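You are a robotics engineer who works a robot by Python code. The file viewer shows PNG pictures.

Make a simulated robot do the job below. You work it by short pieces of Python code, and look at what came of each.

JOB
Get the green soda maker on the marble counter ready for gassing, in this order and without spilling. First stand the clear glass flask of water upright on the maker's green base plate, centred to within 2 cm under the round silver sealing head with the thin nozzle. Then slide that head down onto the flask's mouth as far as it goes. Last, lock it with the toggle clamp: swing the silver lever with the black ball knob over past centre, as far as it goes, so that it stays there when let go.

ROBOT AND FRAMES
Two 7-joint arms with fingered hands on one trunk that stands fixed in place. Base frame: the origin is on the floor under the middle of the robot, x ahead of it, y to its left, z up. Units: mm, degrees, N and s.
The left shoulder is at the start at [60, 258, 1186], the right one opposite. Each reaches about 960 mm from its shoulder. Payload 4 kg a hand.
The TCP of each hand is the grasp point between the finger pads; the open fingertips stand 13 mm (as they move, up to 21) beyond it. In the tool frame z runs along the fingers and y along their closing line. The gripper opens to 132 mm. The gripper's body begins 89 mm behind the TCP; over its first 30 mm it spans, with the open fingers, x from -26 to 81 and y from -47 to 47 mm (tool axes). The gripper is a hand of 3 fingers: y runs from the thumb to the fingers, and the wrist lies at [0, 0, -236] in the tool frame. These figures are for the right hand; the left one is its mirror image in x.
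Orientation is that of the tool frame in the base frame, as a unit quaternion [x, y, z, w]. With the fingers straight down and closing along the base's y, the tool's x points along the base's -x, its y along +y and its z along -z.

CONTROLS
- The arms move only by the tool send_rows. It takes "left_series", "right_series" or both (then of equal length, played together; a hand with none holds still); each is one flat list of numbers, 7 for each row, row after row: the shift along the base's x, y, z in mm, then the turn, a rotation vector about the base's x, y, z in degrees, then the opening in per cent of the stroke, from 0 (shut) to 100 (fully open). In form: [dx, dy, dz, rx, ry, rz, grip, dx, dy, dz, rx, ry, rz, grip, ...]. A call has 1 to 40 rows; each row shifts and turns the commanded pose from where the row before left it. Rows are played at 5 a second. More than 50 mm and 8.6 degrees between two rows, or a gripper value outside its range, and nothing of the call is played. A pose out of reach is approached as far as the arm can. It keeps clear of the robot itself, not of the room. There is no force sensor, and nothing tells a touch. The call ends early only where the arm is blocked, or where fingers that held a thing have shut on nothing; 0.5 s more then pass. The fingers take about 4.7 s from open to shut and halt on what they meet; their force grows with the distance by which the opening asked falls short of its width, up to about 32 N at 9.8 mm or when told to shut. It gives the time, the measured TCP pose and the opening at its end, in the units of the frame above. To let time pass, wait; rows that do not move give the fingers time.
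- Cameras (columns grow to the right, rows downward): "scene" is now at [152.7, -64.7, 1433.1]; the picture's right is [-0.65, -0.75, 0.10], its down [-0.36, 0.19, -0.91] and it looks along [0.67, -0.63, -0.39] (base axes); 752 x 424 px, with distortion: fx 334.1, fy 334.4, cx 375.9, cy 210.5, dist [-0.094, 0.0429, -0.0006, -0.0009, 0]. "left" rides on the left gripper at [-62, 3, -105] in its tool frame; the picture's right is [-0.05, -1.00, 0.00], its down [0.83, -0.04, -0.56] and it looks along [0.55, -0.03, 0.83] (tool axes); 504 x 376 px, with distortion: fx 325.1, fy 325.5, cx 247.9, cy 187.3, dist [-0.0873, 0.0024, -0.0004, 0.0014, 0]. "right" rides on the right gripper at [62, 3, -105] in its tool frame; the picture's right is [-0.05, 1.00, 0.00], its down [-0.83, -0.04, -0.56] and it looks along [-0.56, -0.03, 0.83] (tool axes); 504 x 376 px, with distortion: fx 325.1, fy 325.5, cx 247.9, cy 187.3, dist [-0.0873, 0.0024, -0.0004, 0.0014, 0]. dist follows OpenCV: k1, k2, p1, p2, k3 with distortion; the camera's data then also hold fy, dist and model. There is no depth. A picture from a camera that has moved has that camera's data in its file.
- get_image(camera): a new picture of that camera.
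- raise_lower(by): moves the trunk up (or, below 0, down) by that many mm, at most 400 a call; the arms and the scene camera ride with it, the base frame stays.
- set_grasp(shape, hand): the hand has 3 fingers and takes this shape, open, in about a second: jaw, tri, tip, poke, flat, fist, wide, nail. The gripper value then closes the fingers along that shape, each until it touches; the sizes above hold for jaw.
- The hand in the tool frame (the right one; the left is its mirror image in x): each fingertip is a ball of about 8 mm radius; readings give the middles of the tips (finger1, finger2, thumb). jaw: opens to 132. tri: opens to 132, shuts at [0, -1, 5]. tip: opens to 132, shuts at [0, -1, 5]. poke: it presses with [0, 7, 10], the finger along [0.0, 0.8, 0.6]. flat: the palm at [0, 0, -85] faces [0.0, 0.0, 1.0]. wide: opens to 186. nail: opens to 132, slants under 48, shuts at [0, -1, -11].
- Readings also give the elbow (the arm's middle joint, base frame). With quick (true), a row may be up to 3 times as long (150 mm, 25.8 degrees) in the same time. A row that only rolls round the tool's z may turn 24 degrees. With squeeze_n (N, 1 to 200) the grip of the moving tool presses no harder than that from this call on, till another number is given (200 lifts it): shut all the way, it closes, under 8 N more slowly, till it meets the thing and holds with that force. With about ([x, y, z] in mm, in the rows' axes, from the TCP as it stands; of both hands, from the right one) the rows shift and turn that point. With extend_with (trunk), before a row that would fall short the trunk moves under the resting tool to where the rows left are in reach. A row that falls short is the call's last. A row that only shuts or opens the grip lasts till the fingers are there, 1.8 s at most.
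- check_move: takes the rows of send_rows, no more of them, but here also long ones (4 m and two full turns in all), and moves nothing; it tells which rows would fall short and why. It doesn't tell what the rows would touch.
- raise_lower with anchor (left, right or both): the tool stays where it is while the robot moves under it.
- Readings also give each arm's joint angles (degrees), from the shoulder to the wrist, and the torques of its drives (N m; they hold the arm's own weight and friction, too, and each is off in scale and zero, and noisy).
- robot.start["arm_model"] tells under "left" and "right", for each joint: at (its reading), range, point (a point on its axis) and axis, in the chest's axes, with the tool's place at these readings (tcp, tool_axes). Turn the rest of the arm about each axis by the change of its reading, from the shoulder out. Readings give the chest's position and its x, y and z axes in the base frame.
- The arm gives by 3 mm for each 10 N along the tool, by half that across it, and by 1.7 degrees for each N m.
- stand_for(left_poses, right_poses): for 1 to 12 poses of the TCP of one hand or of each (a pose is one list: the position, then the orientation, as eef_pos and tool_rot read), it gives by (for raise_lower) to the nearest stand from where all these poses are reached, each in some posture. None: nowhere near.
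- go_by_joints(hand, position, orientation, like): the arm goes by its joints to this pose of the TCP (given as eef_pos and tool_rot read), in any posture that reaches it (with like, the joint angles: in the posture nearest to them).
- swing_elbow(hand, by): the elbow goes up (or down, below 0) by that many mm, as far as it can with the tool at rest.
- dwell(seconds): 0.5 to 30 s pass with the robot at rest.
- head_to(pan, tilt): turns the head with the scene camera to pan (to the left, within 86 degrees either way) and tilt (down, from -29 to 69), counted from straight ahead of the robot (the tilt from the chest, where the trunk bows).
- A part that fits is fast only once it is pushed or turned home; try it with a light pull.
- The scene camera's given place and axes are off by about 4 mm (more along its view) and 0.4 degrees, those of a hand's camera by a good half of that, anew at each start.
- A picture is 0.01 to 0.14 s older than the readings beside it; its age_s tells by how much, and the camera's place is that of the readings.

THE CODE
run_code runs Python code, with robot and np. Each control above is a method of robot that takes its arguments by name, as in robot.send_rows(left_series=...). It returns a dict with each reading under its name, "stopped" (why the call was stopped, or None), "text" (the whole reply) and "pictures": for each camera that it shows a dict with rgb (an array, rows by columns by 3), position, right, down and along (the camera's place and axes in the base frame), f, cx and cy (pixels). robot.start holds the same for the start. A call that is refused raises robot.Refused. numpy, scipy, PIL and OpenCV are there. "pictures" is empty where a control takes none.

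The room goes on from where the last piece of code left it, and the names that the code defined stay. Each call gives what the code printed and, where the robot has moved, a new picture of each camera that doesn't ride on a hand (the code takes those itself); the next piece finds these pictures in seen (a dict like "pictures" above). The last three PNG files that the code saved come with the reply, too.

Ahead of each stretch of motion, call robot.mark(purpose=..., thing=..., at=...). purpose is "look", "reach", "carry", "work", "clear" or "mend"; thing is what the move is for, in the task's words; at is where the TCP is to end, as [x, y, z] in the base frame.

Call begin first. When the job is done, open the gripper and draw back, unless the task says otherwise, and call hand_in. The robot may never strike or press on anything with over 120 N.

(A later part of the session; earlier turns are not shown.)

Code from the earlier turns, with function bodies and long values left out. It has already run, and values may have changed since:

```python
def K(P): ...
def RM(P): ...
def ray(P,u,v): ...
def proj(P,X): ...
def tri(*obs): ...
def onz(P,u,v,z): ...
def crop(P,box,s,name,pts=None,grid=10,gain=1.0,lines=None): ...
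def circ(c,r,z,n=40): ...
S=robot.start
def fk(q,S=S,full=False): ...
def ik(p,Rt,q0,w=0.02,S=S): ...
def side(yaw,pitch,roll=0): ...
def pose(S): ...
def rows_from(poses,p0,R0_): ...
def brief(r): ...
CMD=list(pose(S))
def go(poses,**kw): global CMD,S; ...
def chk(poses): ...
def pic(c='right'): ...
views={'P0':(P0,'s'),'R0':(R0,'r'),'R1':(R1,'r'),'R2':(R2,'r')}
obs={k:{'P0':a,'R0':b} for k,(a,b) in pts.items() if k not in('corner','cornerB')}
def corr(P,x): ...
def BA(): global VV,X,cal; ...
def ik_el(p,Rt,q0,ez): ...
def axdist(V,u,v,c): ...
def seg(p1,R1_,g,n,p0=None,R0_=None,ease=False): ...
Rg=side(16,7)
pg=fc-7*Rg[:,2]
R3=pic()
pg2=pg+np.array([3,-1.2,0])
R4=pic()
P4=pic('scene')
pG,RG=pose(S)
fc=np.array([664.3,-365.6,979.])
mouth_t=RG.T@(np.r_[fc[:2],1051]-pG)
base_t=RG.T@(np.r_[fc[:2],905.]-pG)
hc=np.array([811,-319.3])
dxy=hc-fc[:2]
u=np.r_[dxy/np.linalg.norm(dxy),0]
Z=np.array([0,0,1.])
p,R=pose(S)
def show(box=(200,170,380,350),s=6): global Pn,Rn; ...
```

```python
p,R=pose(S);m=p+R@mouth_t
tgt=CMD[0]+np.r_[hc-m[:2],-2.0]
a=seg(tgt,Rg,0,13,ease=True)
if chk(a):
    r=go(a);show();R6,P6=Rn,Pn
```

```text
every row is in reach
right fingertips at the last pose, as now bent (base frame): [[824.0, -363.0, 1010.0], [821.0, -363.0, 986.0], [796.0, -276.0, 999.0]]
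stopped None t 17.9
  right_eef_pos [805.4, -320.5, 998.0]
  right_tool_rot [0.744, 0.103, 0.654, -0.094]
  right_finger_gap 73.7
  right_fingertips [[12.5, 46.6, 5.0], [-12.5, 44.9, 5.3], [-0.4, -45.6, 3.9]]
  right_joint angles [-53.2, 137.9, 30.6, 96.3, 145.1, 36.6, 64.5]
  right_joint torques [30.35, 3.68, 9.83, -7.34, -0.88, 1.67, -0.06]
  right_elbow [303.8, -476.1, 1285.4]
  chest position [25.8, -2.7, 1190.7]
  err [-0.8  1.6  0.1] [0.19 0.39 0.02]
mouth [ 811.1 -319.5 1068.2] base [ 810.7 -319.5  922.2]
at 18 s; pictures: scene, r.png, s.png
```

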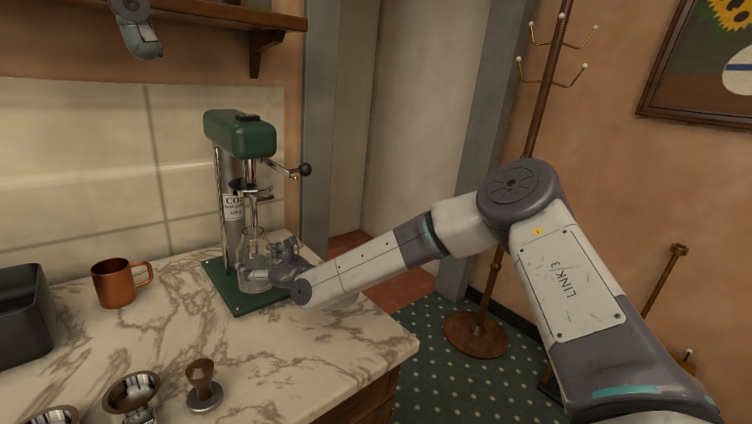

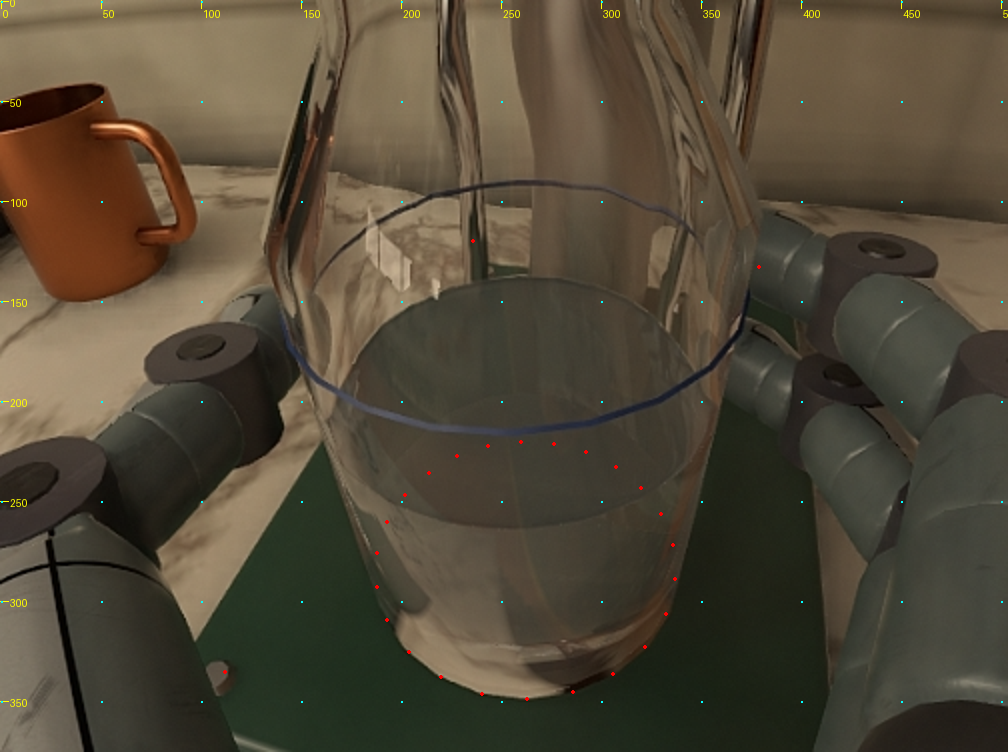

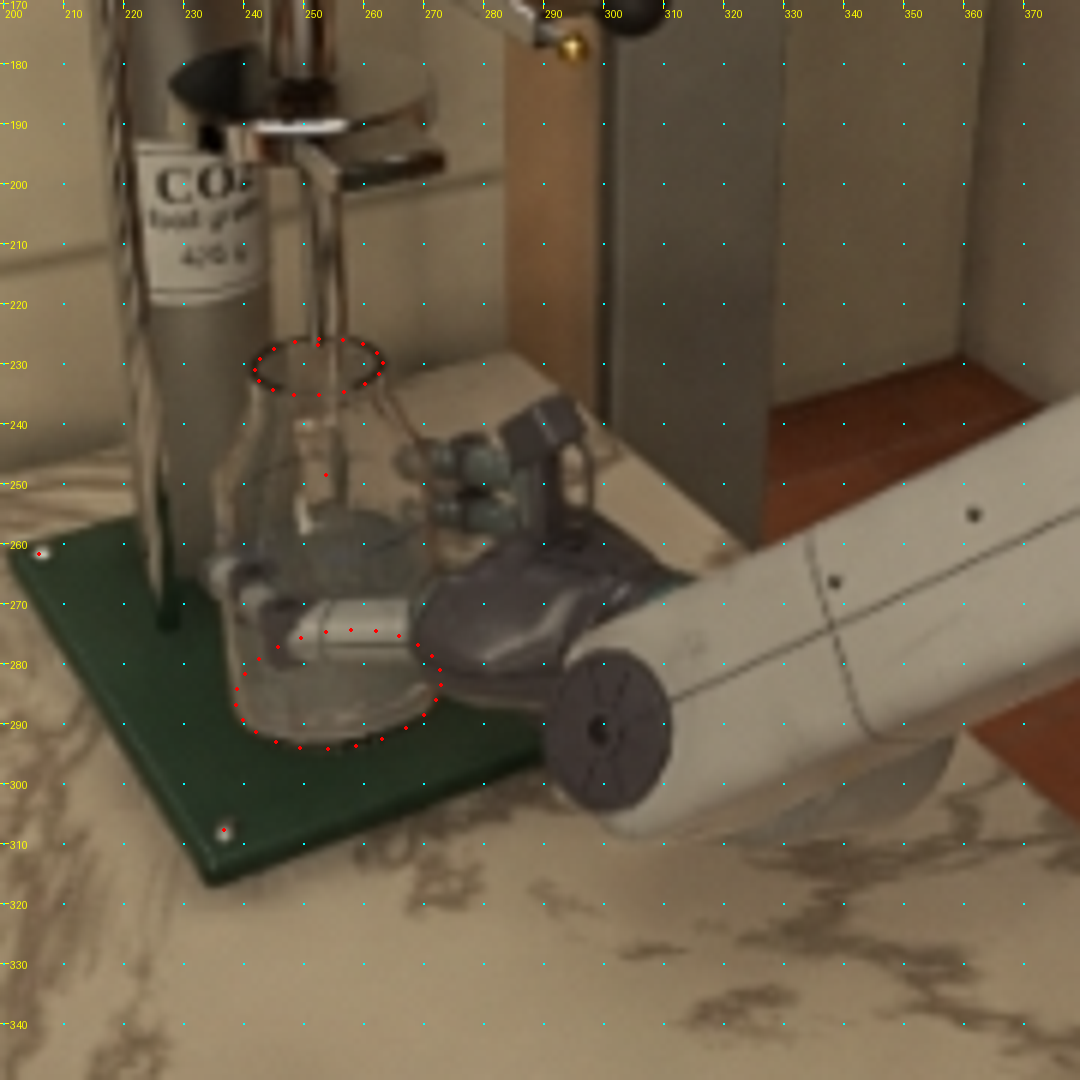

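```python
r=go(seg(CMD[0]-Z*7.5,Rg,0,4,ease=True));p,R=pose(S);print(p+R@base_t)
```

```text
stopped None t 18.8
  right_eef_pos [807.0, -321.0, 995.3]
  right_tool_rot [0.741, 0.104, 0.656, -0.095]
  right_finger_gap 73.7
  right_fingertips [[12.5, 46.6, 5.0], [-12.5, 44.9, 5.3], [-0.4, -45.6, 3.9]]
  right_joint angles [-54.1, 137.9, 31.0, 95.9, 144.4, 37.2, 64.7]
  right_joint torques [22.37, 3.36, 6.24, -4.57, -0.38, 0.33, -0.01]
  right_elbow [306.7, -475.0, 1283.5]
  chest position [24.0, -1.4, 1191.7]
  err [0.8 1.1 4.9] [0.26 0.   0.2 ]
[ 812.8024381  -319.89678013  919.52398389]
at 19 s; pictures: scene
```

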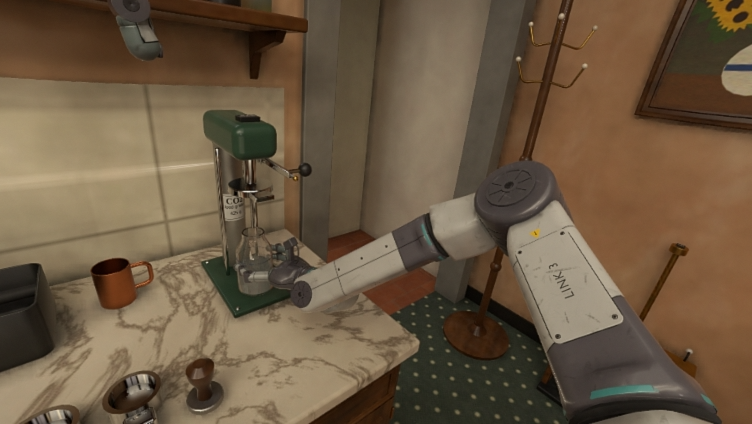

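```python
from scipy.interpolate import PchipInterpolator
def spline(keys,n):
    # keys: (t,pos,(yaw,pitch,roll),grip)
    t=[k[0] for k in keys];f=PchipInterpolator(t,np.array([np.r_[k[1],k[2],k[3]] for k in keys]))
    return [(v[:3],side(*v[3:6]),float(np.clip(v[6],0,100))) for v in f(np.linspace(t[0],t[-1],n+1)[1:])]
c0=CMD[0].copy()
rel=[(c0,Rg,82)]
back=c0-u*72+Z*12
toTab=spline([(0,c0,(16,7,0),82),(2,c0-u*30+Z*4,(16,7,0),82),(4,back,(15,5,0),82),(7,[712,-334,1060],(10,-2,32),60),(10,[708,-317,1130],(3,-8,72),38),(13,[712,-315,1166],(0,-10,90),28)],13)
Rt=side(0,-10,90)
a=seg([746,-317,1173],Rt,28,3,*toTab[-1][:2]);b=seg([746,-317,1070],Rt,0,8,*a[-1][:2])
print(np.array(rows_from(rel+toTab,*CMD)).reshape(-1,7).round(1))
chk(rel+toTab+a+b)
q=np.array(S['right_joint angles'])
for p,R,g in (toTab+a+b)[::2]:
    q=ik_el(p,R,q,1270);print(p.round(),q)
show();
```

```text
[[  0.    0.    0.    0.    0.    0.   82. ]
 [-13.   -4.1   1.6   0.    0.    0.   82. ]
 [-15.6  -4.9   2.4   0.    0.    0.   82. ]
 [-21.1  -7.6   3.1   0.2  -0.6  -0.3  82. ]
 [-18.9  -5.    4.9   0.4  -1.3  -0.7  82. ]
 [-11.6   1.6  13.1   6.   -0.5  -1.6  77.9]
 [ -9.1   3.8  21.7  13.    0.3  -2.2  69. ]
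 [ -4.9   4.4  22.9  13.8   0.2  -1.8  60. ]
 [ -2.1   6.   24.   14.   -0.1  -1.6  52.1]
 [ -1.4   7.   25.5  14.9  -0.5  -1.2  44.1]
 [ -0.5   4.   20.5  11.4  -0.7  -0.6  38. ]
 [  0.4   1.   15.    7.8  -0.6  -0.2  33.7]
 [  1.3   0.7  12.4   6.2  -0.6  -0.   30.2]
 [  2.2   0.3   8.6   3.8  -0.3   0.   28. ]]
right hand would fall short: row 13, 14, 15, 16, 17, 18 (row 13: joint 5 at its end (1 is at the shoulder); short by 9.0 mm and 4.0 degrees; another posture of the arm reaches the last pose; with extend_with the robot looks for a place from which the rows are in reach)
right fingertips at the last pose, as now bent (base frame): [[758.0, -328.0, 1026.0], [758.0, -304.0, 1027.0], [741.0, -316.0, 1117.0]]
[ 793. -326.  992.] [-55.7 133.7  34.1  97.2 143.3  35.6  61.2]
[ 756. -339.  997.] [-51.9 126.7  32.7 104.9 143.1  36.3  56.4]
[ 726. -342. 1015.] [-47.8 121.6  30.9 112.  144.3  40.6  57.1]
[ 712. -334. 1060.] [-45.  118.3  33.9 117.3 150.4  45.8  75.1]
[ 709. -321. 1109.] [-45.3 117.4  41.  120.2 158.5  51.9  94.6]
[ 708. -316. 1145.] [-46.  117.   46.7 121.  163.5  55.2 108. ]
[ 712. -315. 1166.] [-46.7 117.   50.4 120.4 166.4  56.1 114.9]
[ 735. -316. 1171.] [-49.3 119.1  53.2 115.9 166.8  54.  115.1]
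[ 746. -317. 1160.] [-50.9 121.2  52.8 113.6 165.2  54.2 117.5]
[ 746. -317. 1134.] [-51.9 123.2  49.4 113.2 161.8  56.9 121.8]
[ 746. -317. 1109.] [-53.1 125.7  46.  112.5 159.   59.9 126.2]
[ 746. -317. 1083.] [-54.3 128.8  42.6 111.3 156.8  63.1 130.5]
mouth [ 812.2 -320.  1065.5] base [ 812.8 -319.9  919.5]
at 19 s; pictures: scene, r.png, s.png
```

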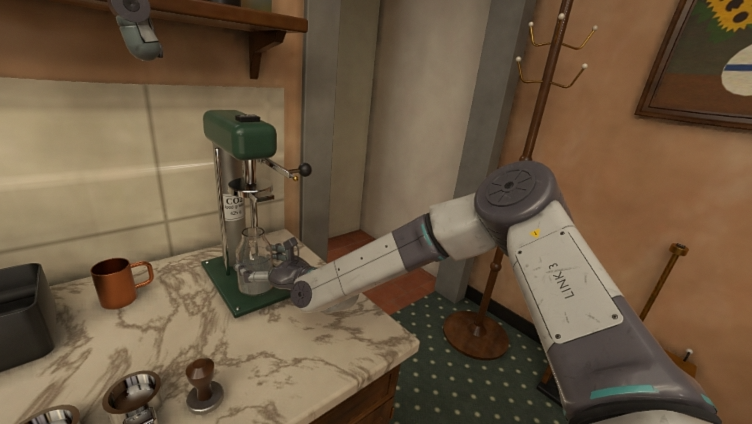

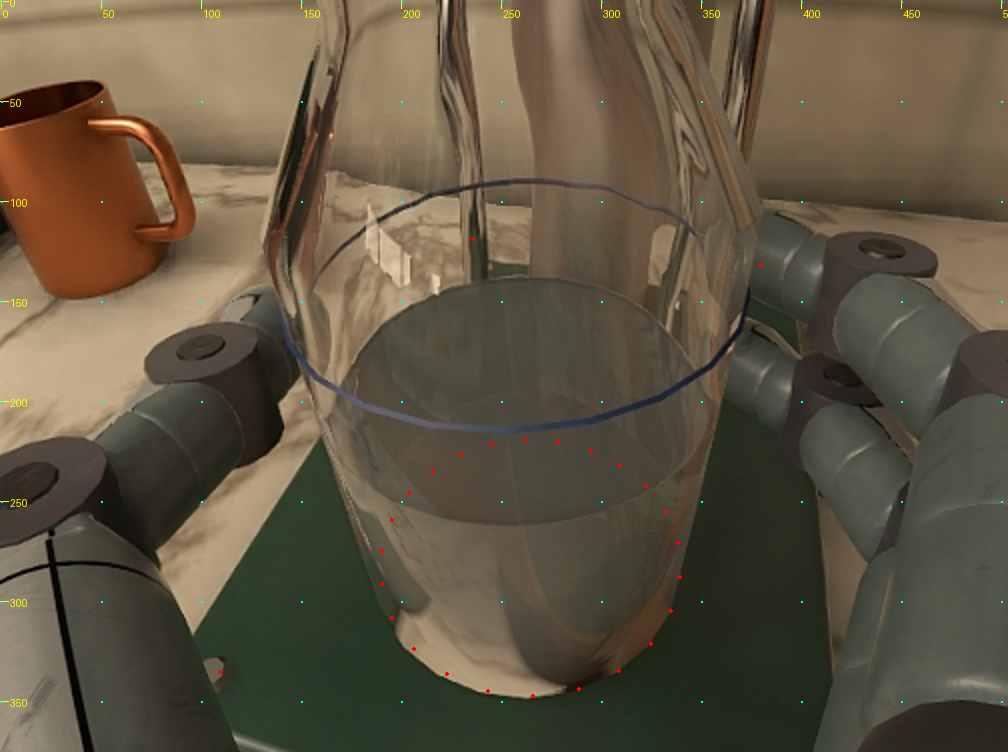

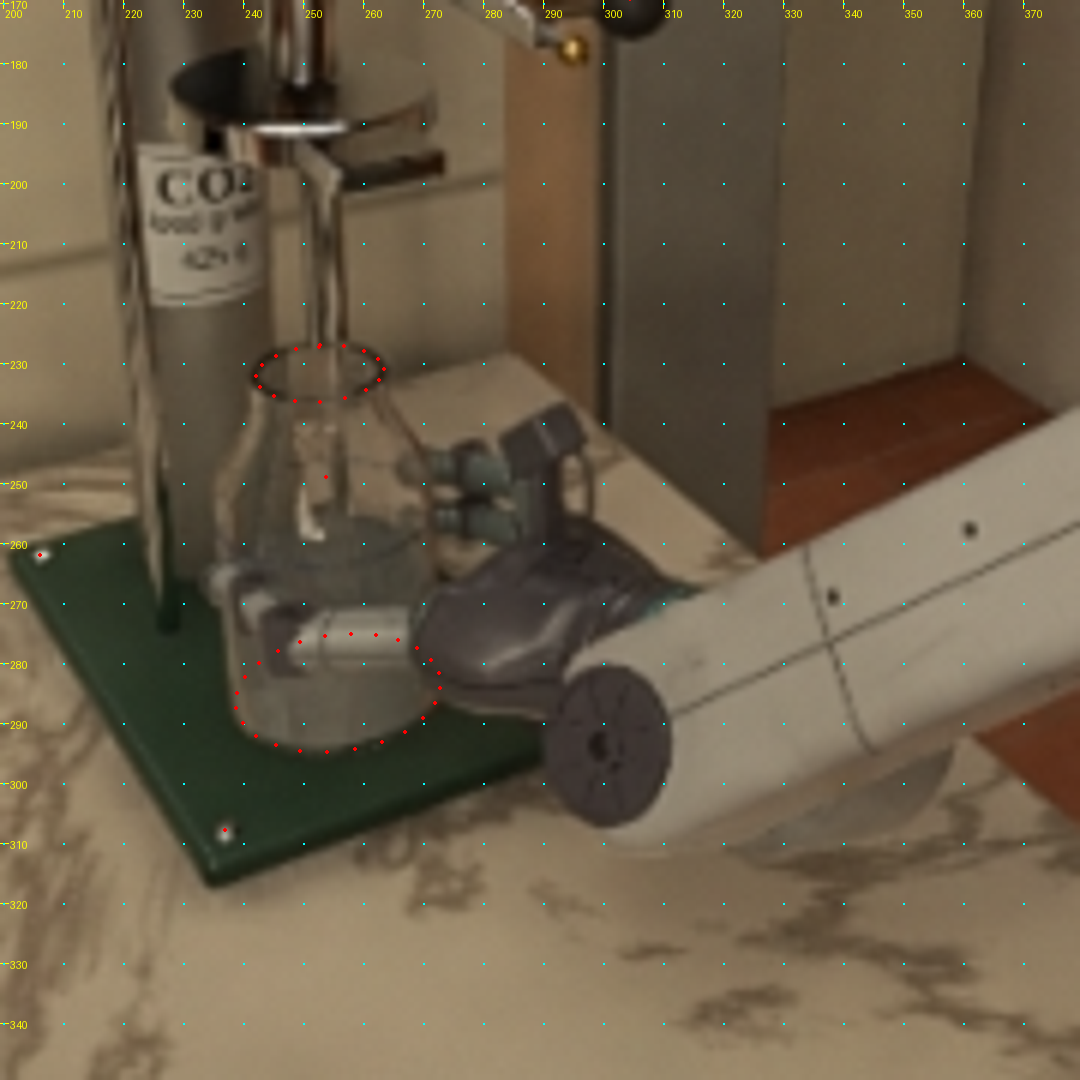

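```python
Rt=side(8,-14,90);pt=np.array([745,-318,1172.5]);pre2=pt-30*Rt[:,2]
c0=CMD[0].copy()
rel=[(c0,Rg,82)]
toTab=spline([(0,c0,(16,7,0),82),(2,c0-u*32+Z*5,(16,7,0),82),(4,back,(15,5,4),82),(8,[712,-336,1050],(13,-1,30),60),(13,[708,-325,1120],(10,-9,68),36),(17,pre2,(8,-14,90),26)],17)
a=seg(pt,Rt,26,3,*toTab[-1][:2]);b=seg(pt-Z*102,Rt,0,8,*a[-1][:2])
w=np.array(rows_from(rel+toTab,*CMD)).reshape(-1,7);print(np.linalg.norm(w[:,3:6],axis=1).round(1))
if chk(rel+toTab+a+b):
    robot.mark(purpose='clear',thing='clear glass flask of water',at=back.round().tolist())
    r=go(rel+toTab[:4])
    if not r['stopped']:
        robot.mark(purpose='reach',thing='round silver sealing head',at=pt.tolist())
        r=go(toTab[4:])
    R7=pic();crop(corr(R7,cal['r']),(0,0,504,376),2,'r.png',grid=50,pts=np.array([X[k] for k in('tabL','tabR','nozzle','headc')]))
    P7=pic('scene');crop(P7,(190,130,380,330),5,'s.png',grid=10)
```

```text
[0.  0.  0.  1.5 3.1 4.6 6.8 7.8 7.6 7.6 8.1 8.2 7.8 7.  6.2 5.8 5.4 4.9]
every row is in reach
right fingertips at the last pose, as now bent (base frame): [[762.0, -326.0, 1028.0], [758.0, -302.0, 1029.0], [737.0, -318.0, 1117.0]]
stopped None t 21.5
  right_eef_pos [735.5, -342.4, 1004.2]
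  right_tool_rot [0.735, 0.072, 0.665, -0.113]
  right_finger_gap 106.9
  right_fingertips [[12.0, 61.5, 5.8], [-11.3, 62.5, 6.6], [-0.1, -62.9, 4.8]]
  right_joint angles [-46.0, 126.5, 26.2, 110.2, 143.0, 40.5, 61.3]
  right_joint torques [19.97, 5.45, 7.96, -3.66, -0.59, 0.54, -0.01]
  right_elbow [249.7, -524.2, 1289.2]
  chest position [23.7, -1.8, 1190.5]
  err [-2.   1.4  1.8] [-0.    0.19  0.23]
stopped None t 24.5
  right_eef_pos [715.6, -319.7, 1165.8]
  right_tool_rot [-0.466, 0.406, -0.514, 0.595]
  right_finger_gap 34.2
  right_fingertips [[12.4, 25.3, 4.9], [-12.4, 23.9, 5.8], [-0.8, -24.0, 2.7]]
  right_joint angles [-49.1, 112.3, 50.5, 120.2, 152.0, 48.0, 123.7]
  right_joint torques [17.51, 4.63, 9.16, -1.96, -0.68, 0.46, -0.08]
  right_elbow [197.0, -564.4, 1251.6]
  chest position [24.3, -1.6, 1192.2]
  err [-0.6  2.4  0.6] [0.18 0.37 0.17]
at 25 s; pictures: scene, r.png, s.png
```

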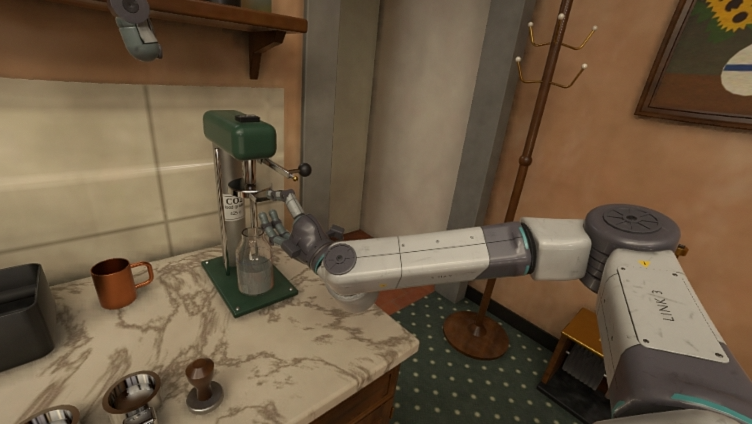

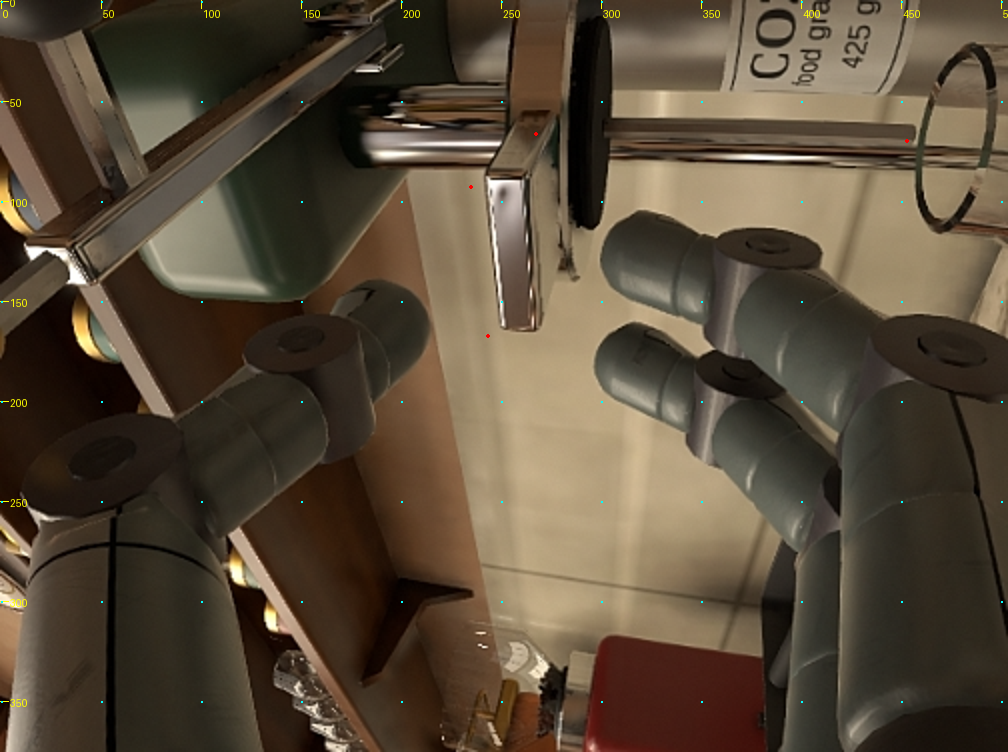

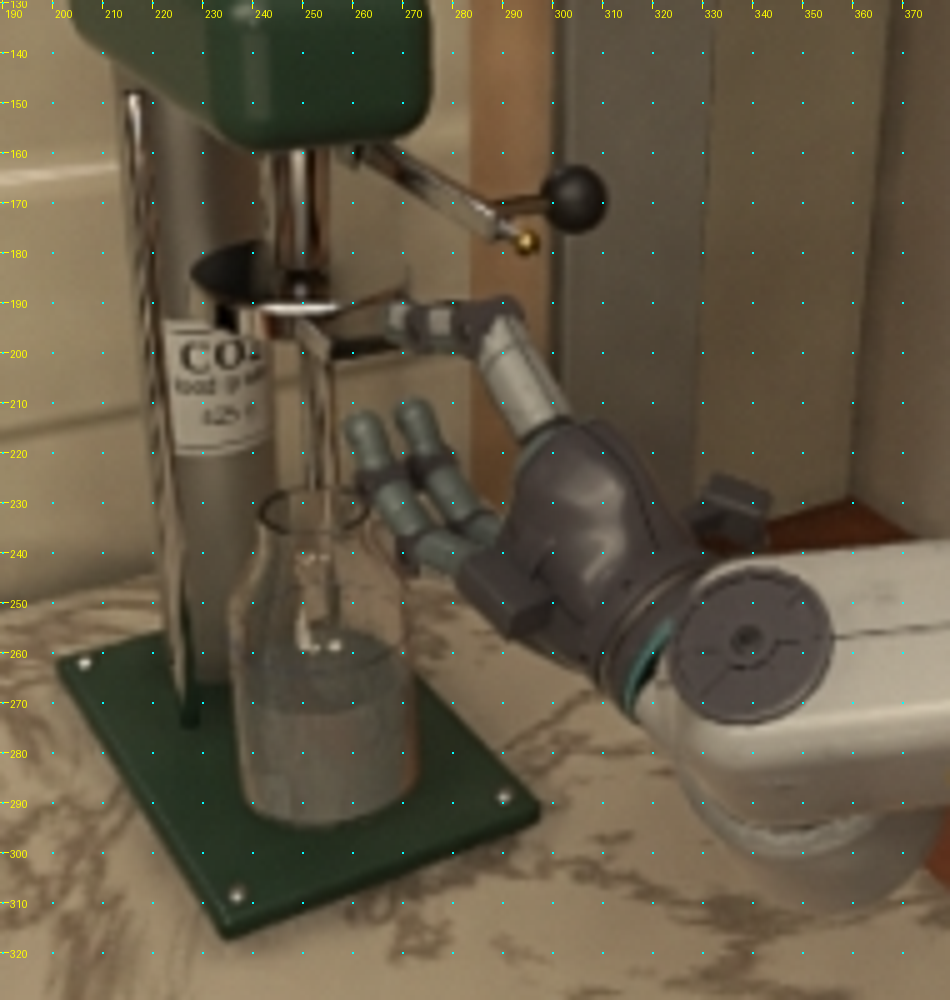

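```python
crop(R7,(130,0,330,180),6,'a.png',grid=10,gain=1.4)
crop(R7,(420,10,504,130),8,'b.png',grid=10)
views['R7']=(R7,'r');views['P7']=(P7,'s');views['R6']=(R6,'r')
obs['tabR']['R7']=(242.5,87.8);obs['tabL']['R7']=(249.3,165.3);obs['nozzle']['R7']=(456.5,65.8)
obs['screwFL']['R6']=(108.5,338)
for k in ('knob','brass','screwFL','screwBL'): obs[k]['P7']={'knob':(304.3,169.4),'brass':(294.7,178),'screwFL':(236.8,308),'screwBL':(206.3,262.1)}[k]
obs['mouth2']={'R7':(477.5,68.5),'P7':(252.3,231.5)}
BA()
```

```text
cost 15.691515924411904 {'s': array([ 0.13,  3.51,  0.1 ,  0.16, -0.12, -0.08]), 'r': array([-2.96,  1.39,  2.54,  0.  , -0.05, -0.18])}
knob [ 708.6 -389.8 1231.6] 0.1
brass [ 669.6 -347.4 1231.5] 0.1
mouth [ 664.3 -365.4 1049.5] 0.6
screwFL [ 759.3 -252.4  915.3] 0.5
screwBL [ 978.8 -252.   915.3] 0.6
screwBR [ 979.9 -385.4  915.2] 0.3
postL [ 892.7 -279.   919.2] 0.2
postR [ 891.9 -359.   919.2] 0.6
nozzle [ 813.  -320.  1075.8] 0.4
tabL [ 737.9 -300.6 1176.7] 0.5
tabR [ 739.5 -337.9 1176.5] 0.4
headc [ 813.  -319.3 1178.3] 0.5
mouth2 [ 812.9 -319.2 1064.7] 0.1
at 25 s; pictures: a.png, b.png
```

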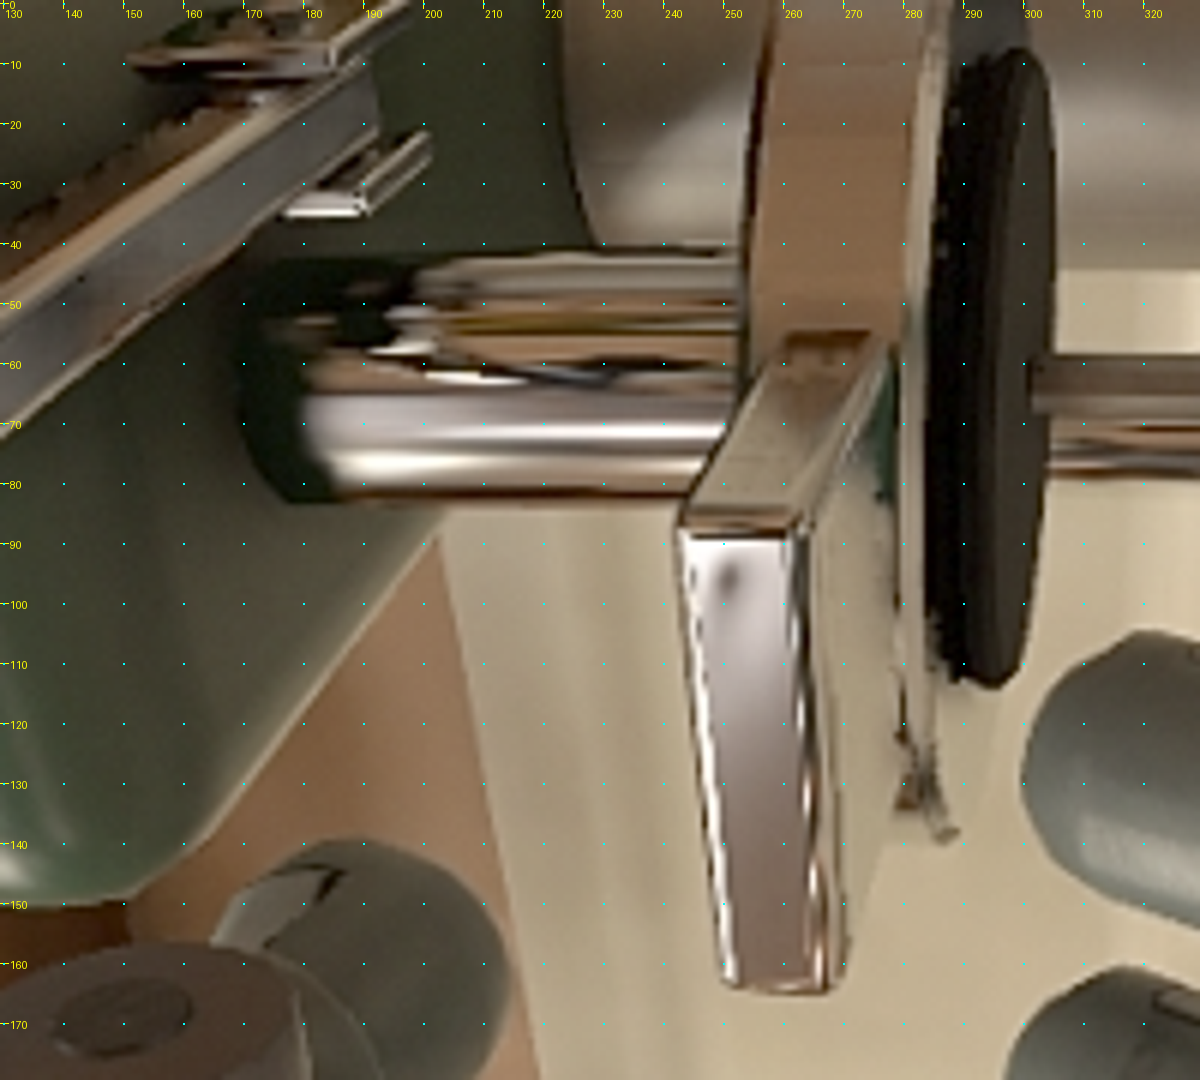

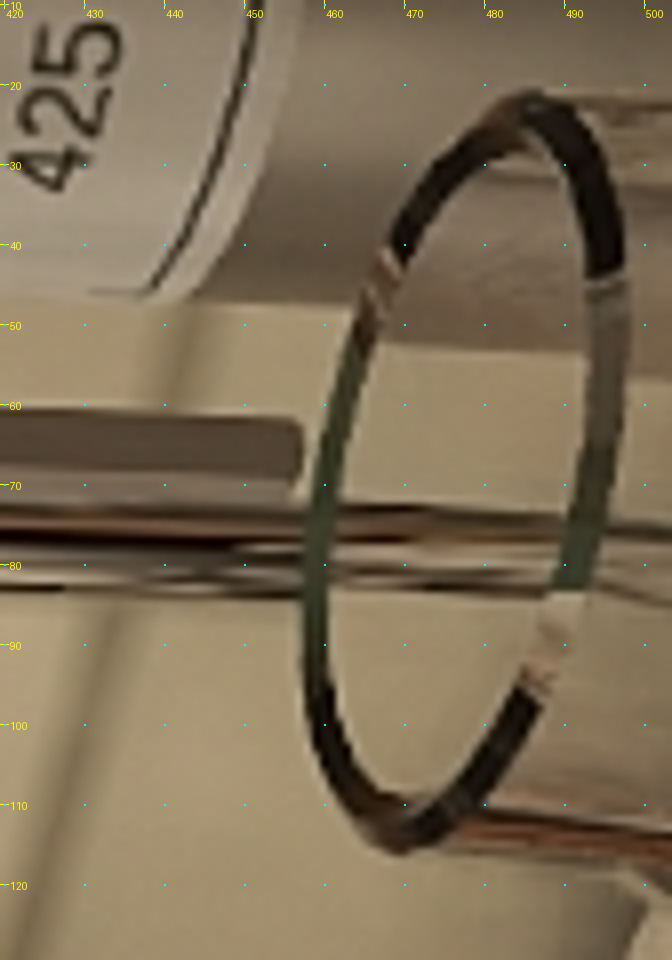

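```python
def onpl(P,u,v,ax,val):
    o,d=ray(P,u,v);return (o+d*(val-o[ax])/d[ax]).round(1)
V=VV['R7']
print('tab bottom',onpl(V,265,86.5,1,-337.9),'tab root',onpl(V,259,54.5,1,-337.9))
print('gasket',onpl(V,301,63.5,1,-319.7),axdist(V,301,63.5,X['nozzle'][:2]))
print('lever end',onpl(V,192.3,21.5,1,-343),onpl(V,190,9,1,-352),'cheek',onpl(V,201,24,1,-340),onpl(V,190,34,1,-340))
pt=np.array([747.5,-318.3,1171.0])
ptc=pt-np.array([-.6,2.2,.6])
r=go(seg(ptc,Rt,24,4,ease=True)+[(ptc,Rt,0)],squeeze_n=20)
R8=pic();crop(R8,(0,0,504,376),2,'r.png',grid=50,gain=1.2)
```

```text
tab bottom [ 741.  -337.9 1167.7] tab root [ 776.2 -337.9 1177.3]
gasket [ 812.1 -319.7 1160.9] (np.float64(0.6), np.float64(1160.9))
lever end [ 821.3 -343.  1227.9] [ 813.  -352.  1224.4] cheek [ 826.2 -340.  1224.5] [ 805.9 -340.  1224.1]
stopped None t 27.6
  right_eef_pos [747.4, -319.0, 1170.2]
  right_tool_rot [-0.467, 0.406, -0.514, 0.594]
  right_finger_gap 6.3
  right_fingertips [[12.3, 10.7, 5.4], [-12.0, 11.3, 5.3], [0.4, -10.8, 4.1]]
  right_joint angles [-49.6, 118.0, 50.0, 113.9, 152.1, 47.5, 127.5]
  right_joint torques [22.53, 4.2, 10.67, -3.23, -0.9, 0.71, -0.12]
  right_elbow [224.0, -545.1, 1264.0]
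  chest position [25.1, -1.1, 1192.6]
  err [-0.7  1.5 -0.2] [0.06 0.47 0.16]
at 28 s; pictures: scene, r.png
```

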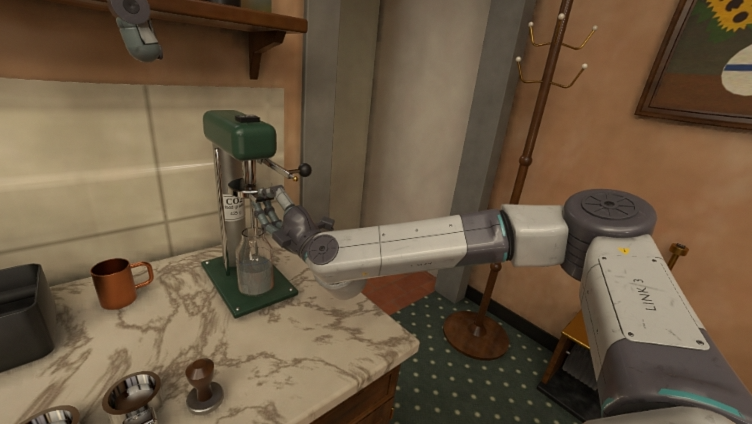

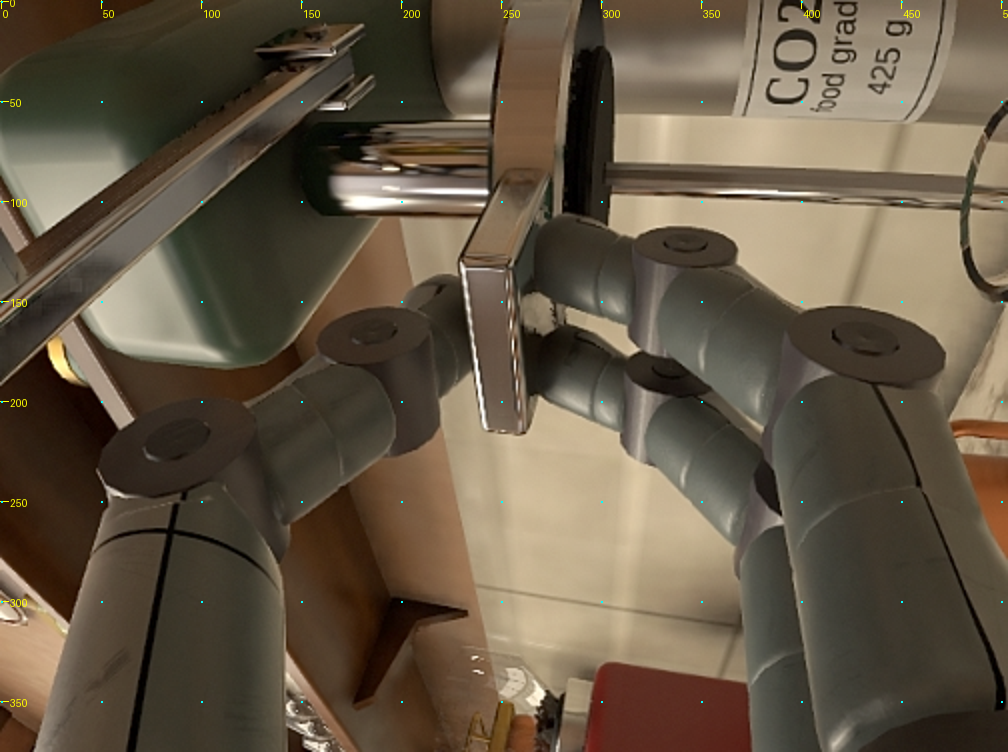

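```python
a=seg(ptc-Z*96,Rt,0,12,ease=True)
if chk(a):
    robot.mark(purpose='work',thing='round silver sealing head',at=(pt-Z*96).tolist())
    r=go(a)
    R9=pic();crop(R9,(0,0,504,376),2,'r.png',grid=50,gain=1.2)
    P9=pic('scene');crop(P9,(190,130,380,330),5,'s.png',grid=10)
```

```text
every row is in reach
right fingertips at the last pose, as now bent (base frame): [[756.0, -330.0, 1066.0], [753.0, -306.0, 1066.0], [748.0, -319.0, 1087.0]]
stopped None t 30.4
  right_eef_pos [748.2, -319.9, 1078.0]
  right_tool_rot [-0.463, 0.402, -0.517, 0.597]
  right_finger_gap 6.3
  right_fingertips [[11.4, 10.3, 4.7], [-12.5, 10.3, 3.9], [-0.2, -12.5, 4.0]]
  right_joint angles [-56.9, 125.4, 41.6, 110.5, 141.1, 59.7, 139.7]
  right_joint torques [18.3, 3.27, 6.37, -1.9, -0.27, 0.2, 0.02]
  right_elbow [263.3, -523.6, 1251.2]
  chest position [25.3, -0.7, 1191.2]
  err [0.1 0.6 3.6] [ 0.12 -0.33  0.16]
at 30 s; pictures: scene, r.png, s.png
```

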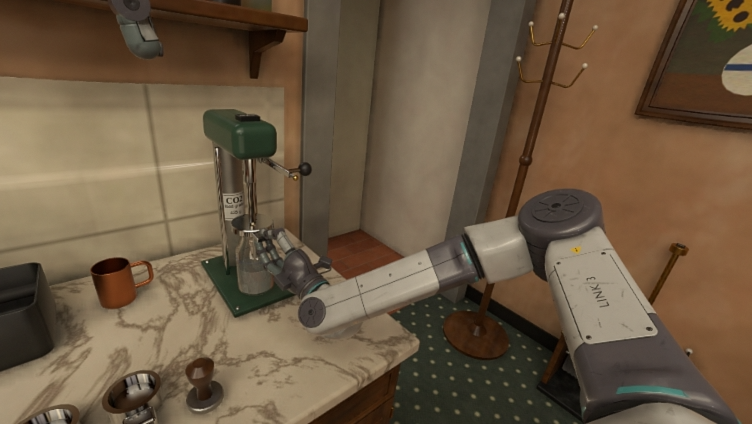

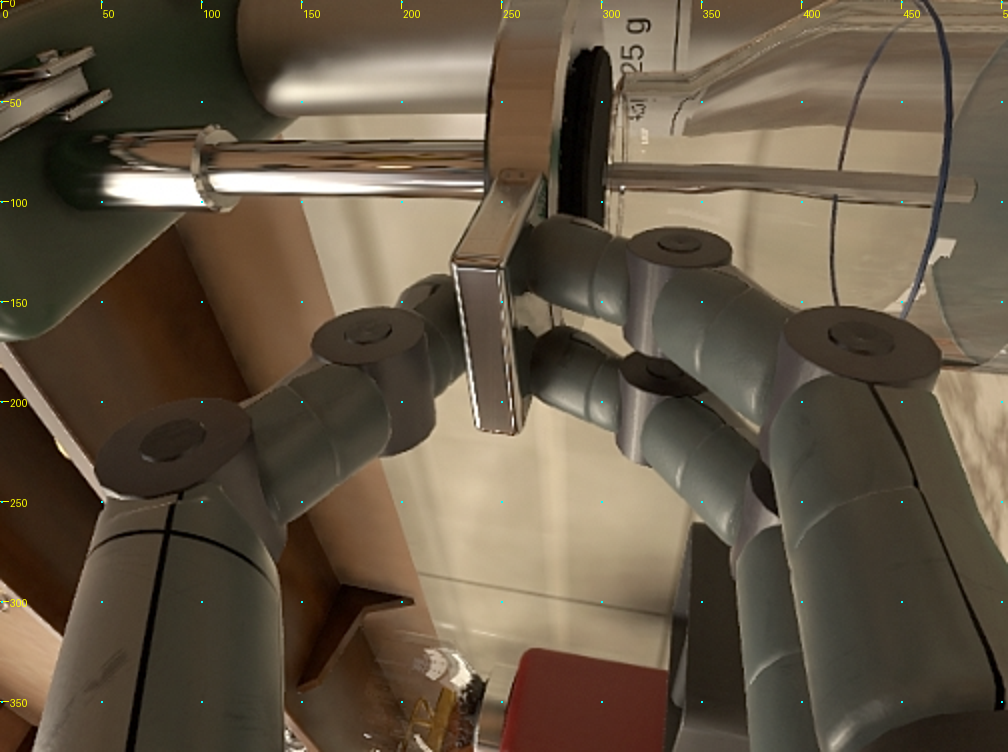

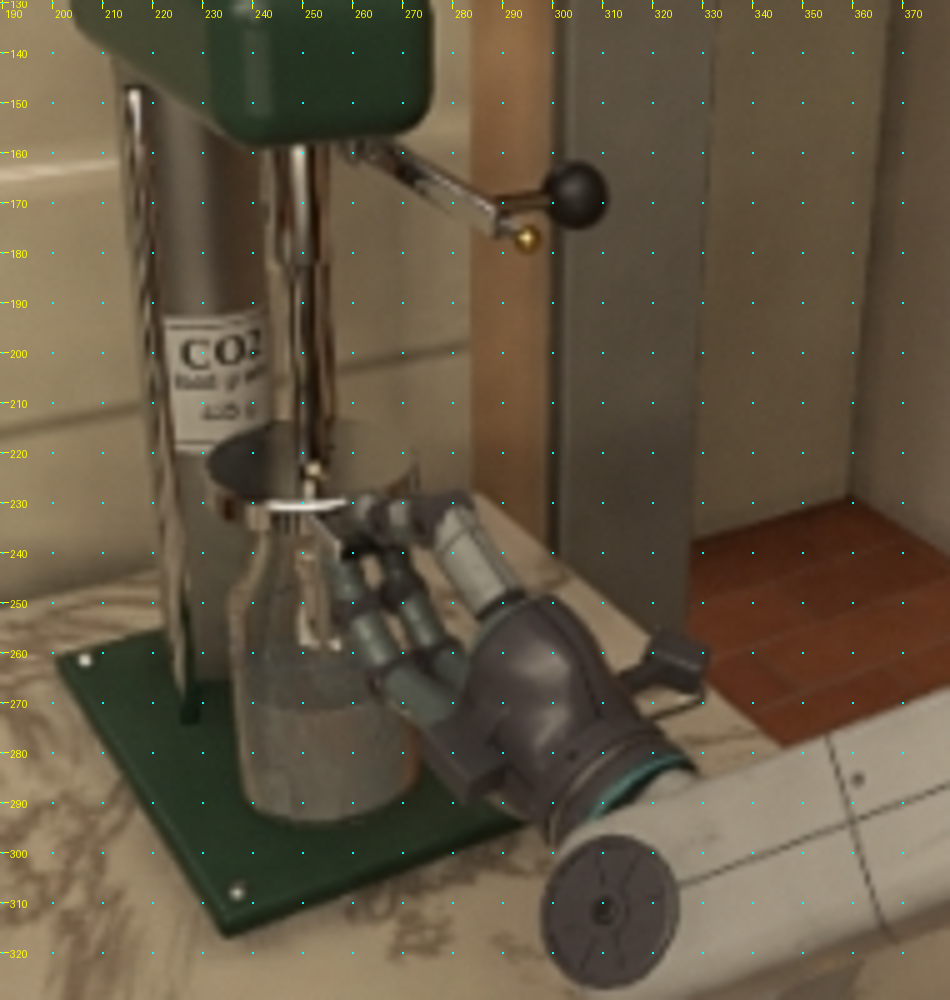

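```python
robot.mark(purpose='work',thing='round silver sealing head',at=[748,-320,1071])
r=go(seg(ptc-Z*106,Rt,0,4))
R10=pic()
crop(R9,(220,0,380,130),6,'a.png',grid=10,gain=1.4);crop(R10,(220,0,380,130),6,'b.png',grid=10,gain=1.4)
```

```text
stopped None t 31.5
  right_eef_pos [749.0, -318.7, 1072.3]
  right_tool_rot [-0.462, 0.4, -0.518, 0.598]
  right_finger_gap 6.0
  right_fingertips [[12.1, 8.9, 5.3], [-12.1, 9.5, 5.4], [-0.2, -13.2, 3.8]]
  right_joint angles [-58.2, 125.9, 41.8, 109.8, 140.1, 60.6, 140.3]
  right_joint torques [13.67, 3.36, 4.25, 0.54, 0.3, -0.73, -0.02]
  right_elbow [270.8, -522.2, 1248.5]
  chest position [24.6, -2.3, 1191.0]
  err [0.9 1.8 7.9] [ 0.08 -0.63  0.21]
at 31 s; pictures: scene, a.png, b.png
```

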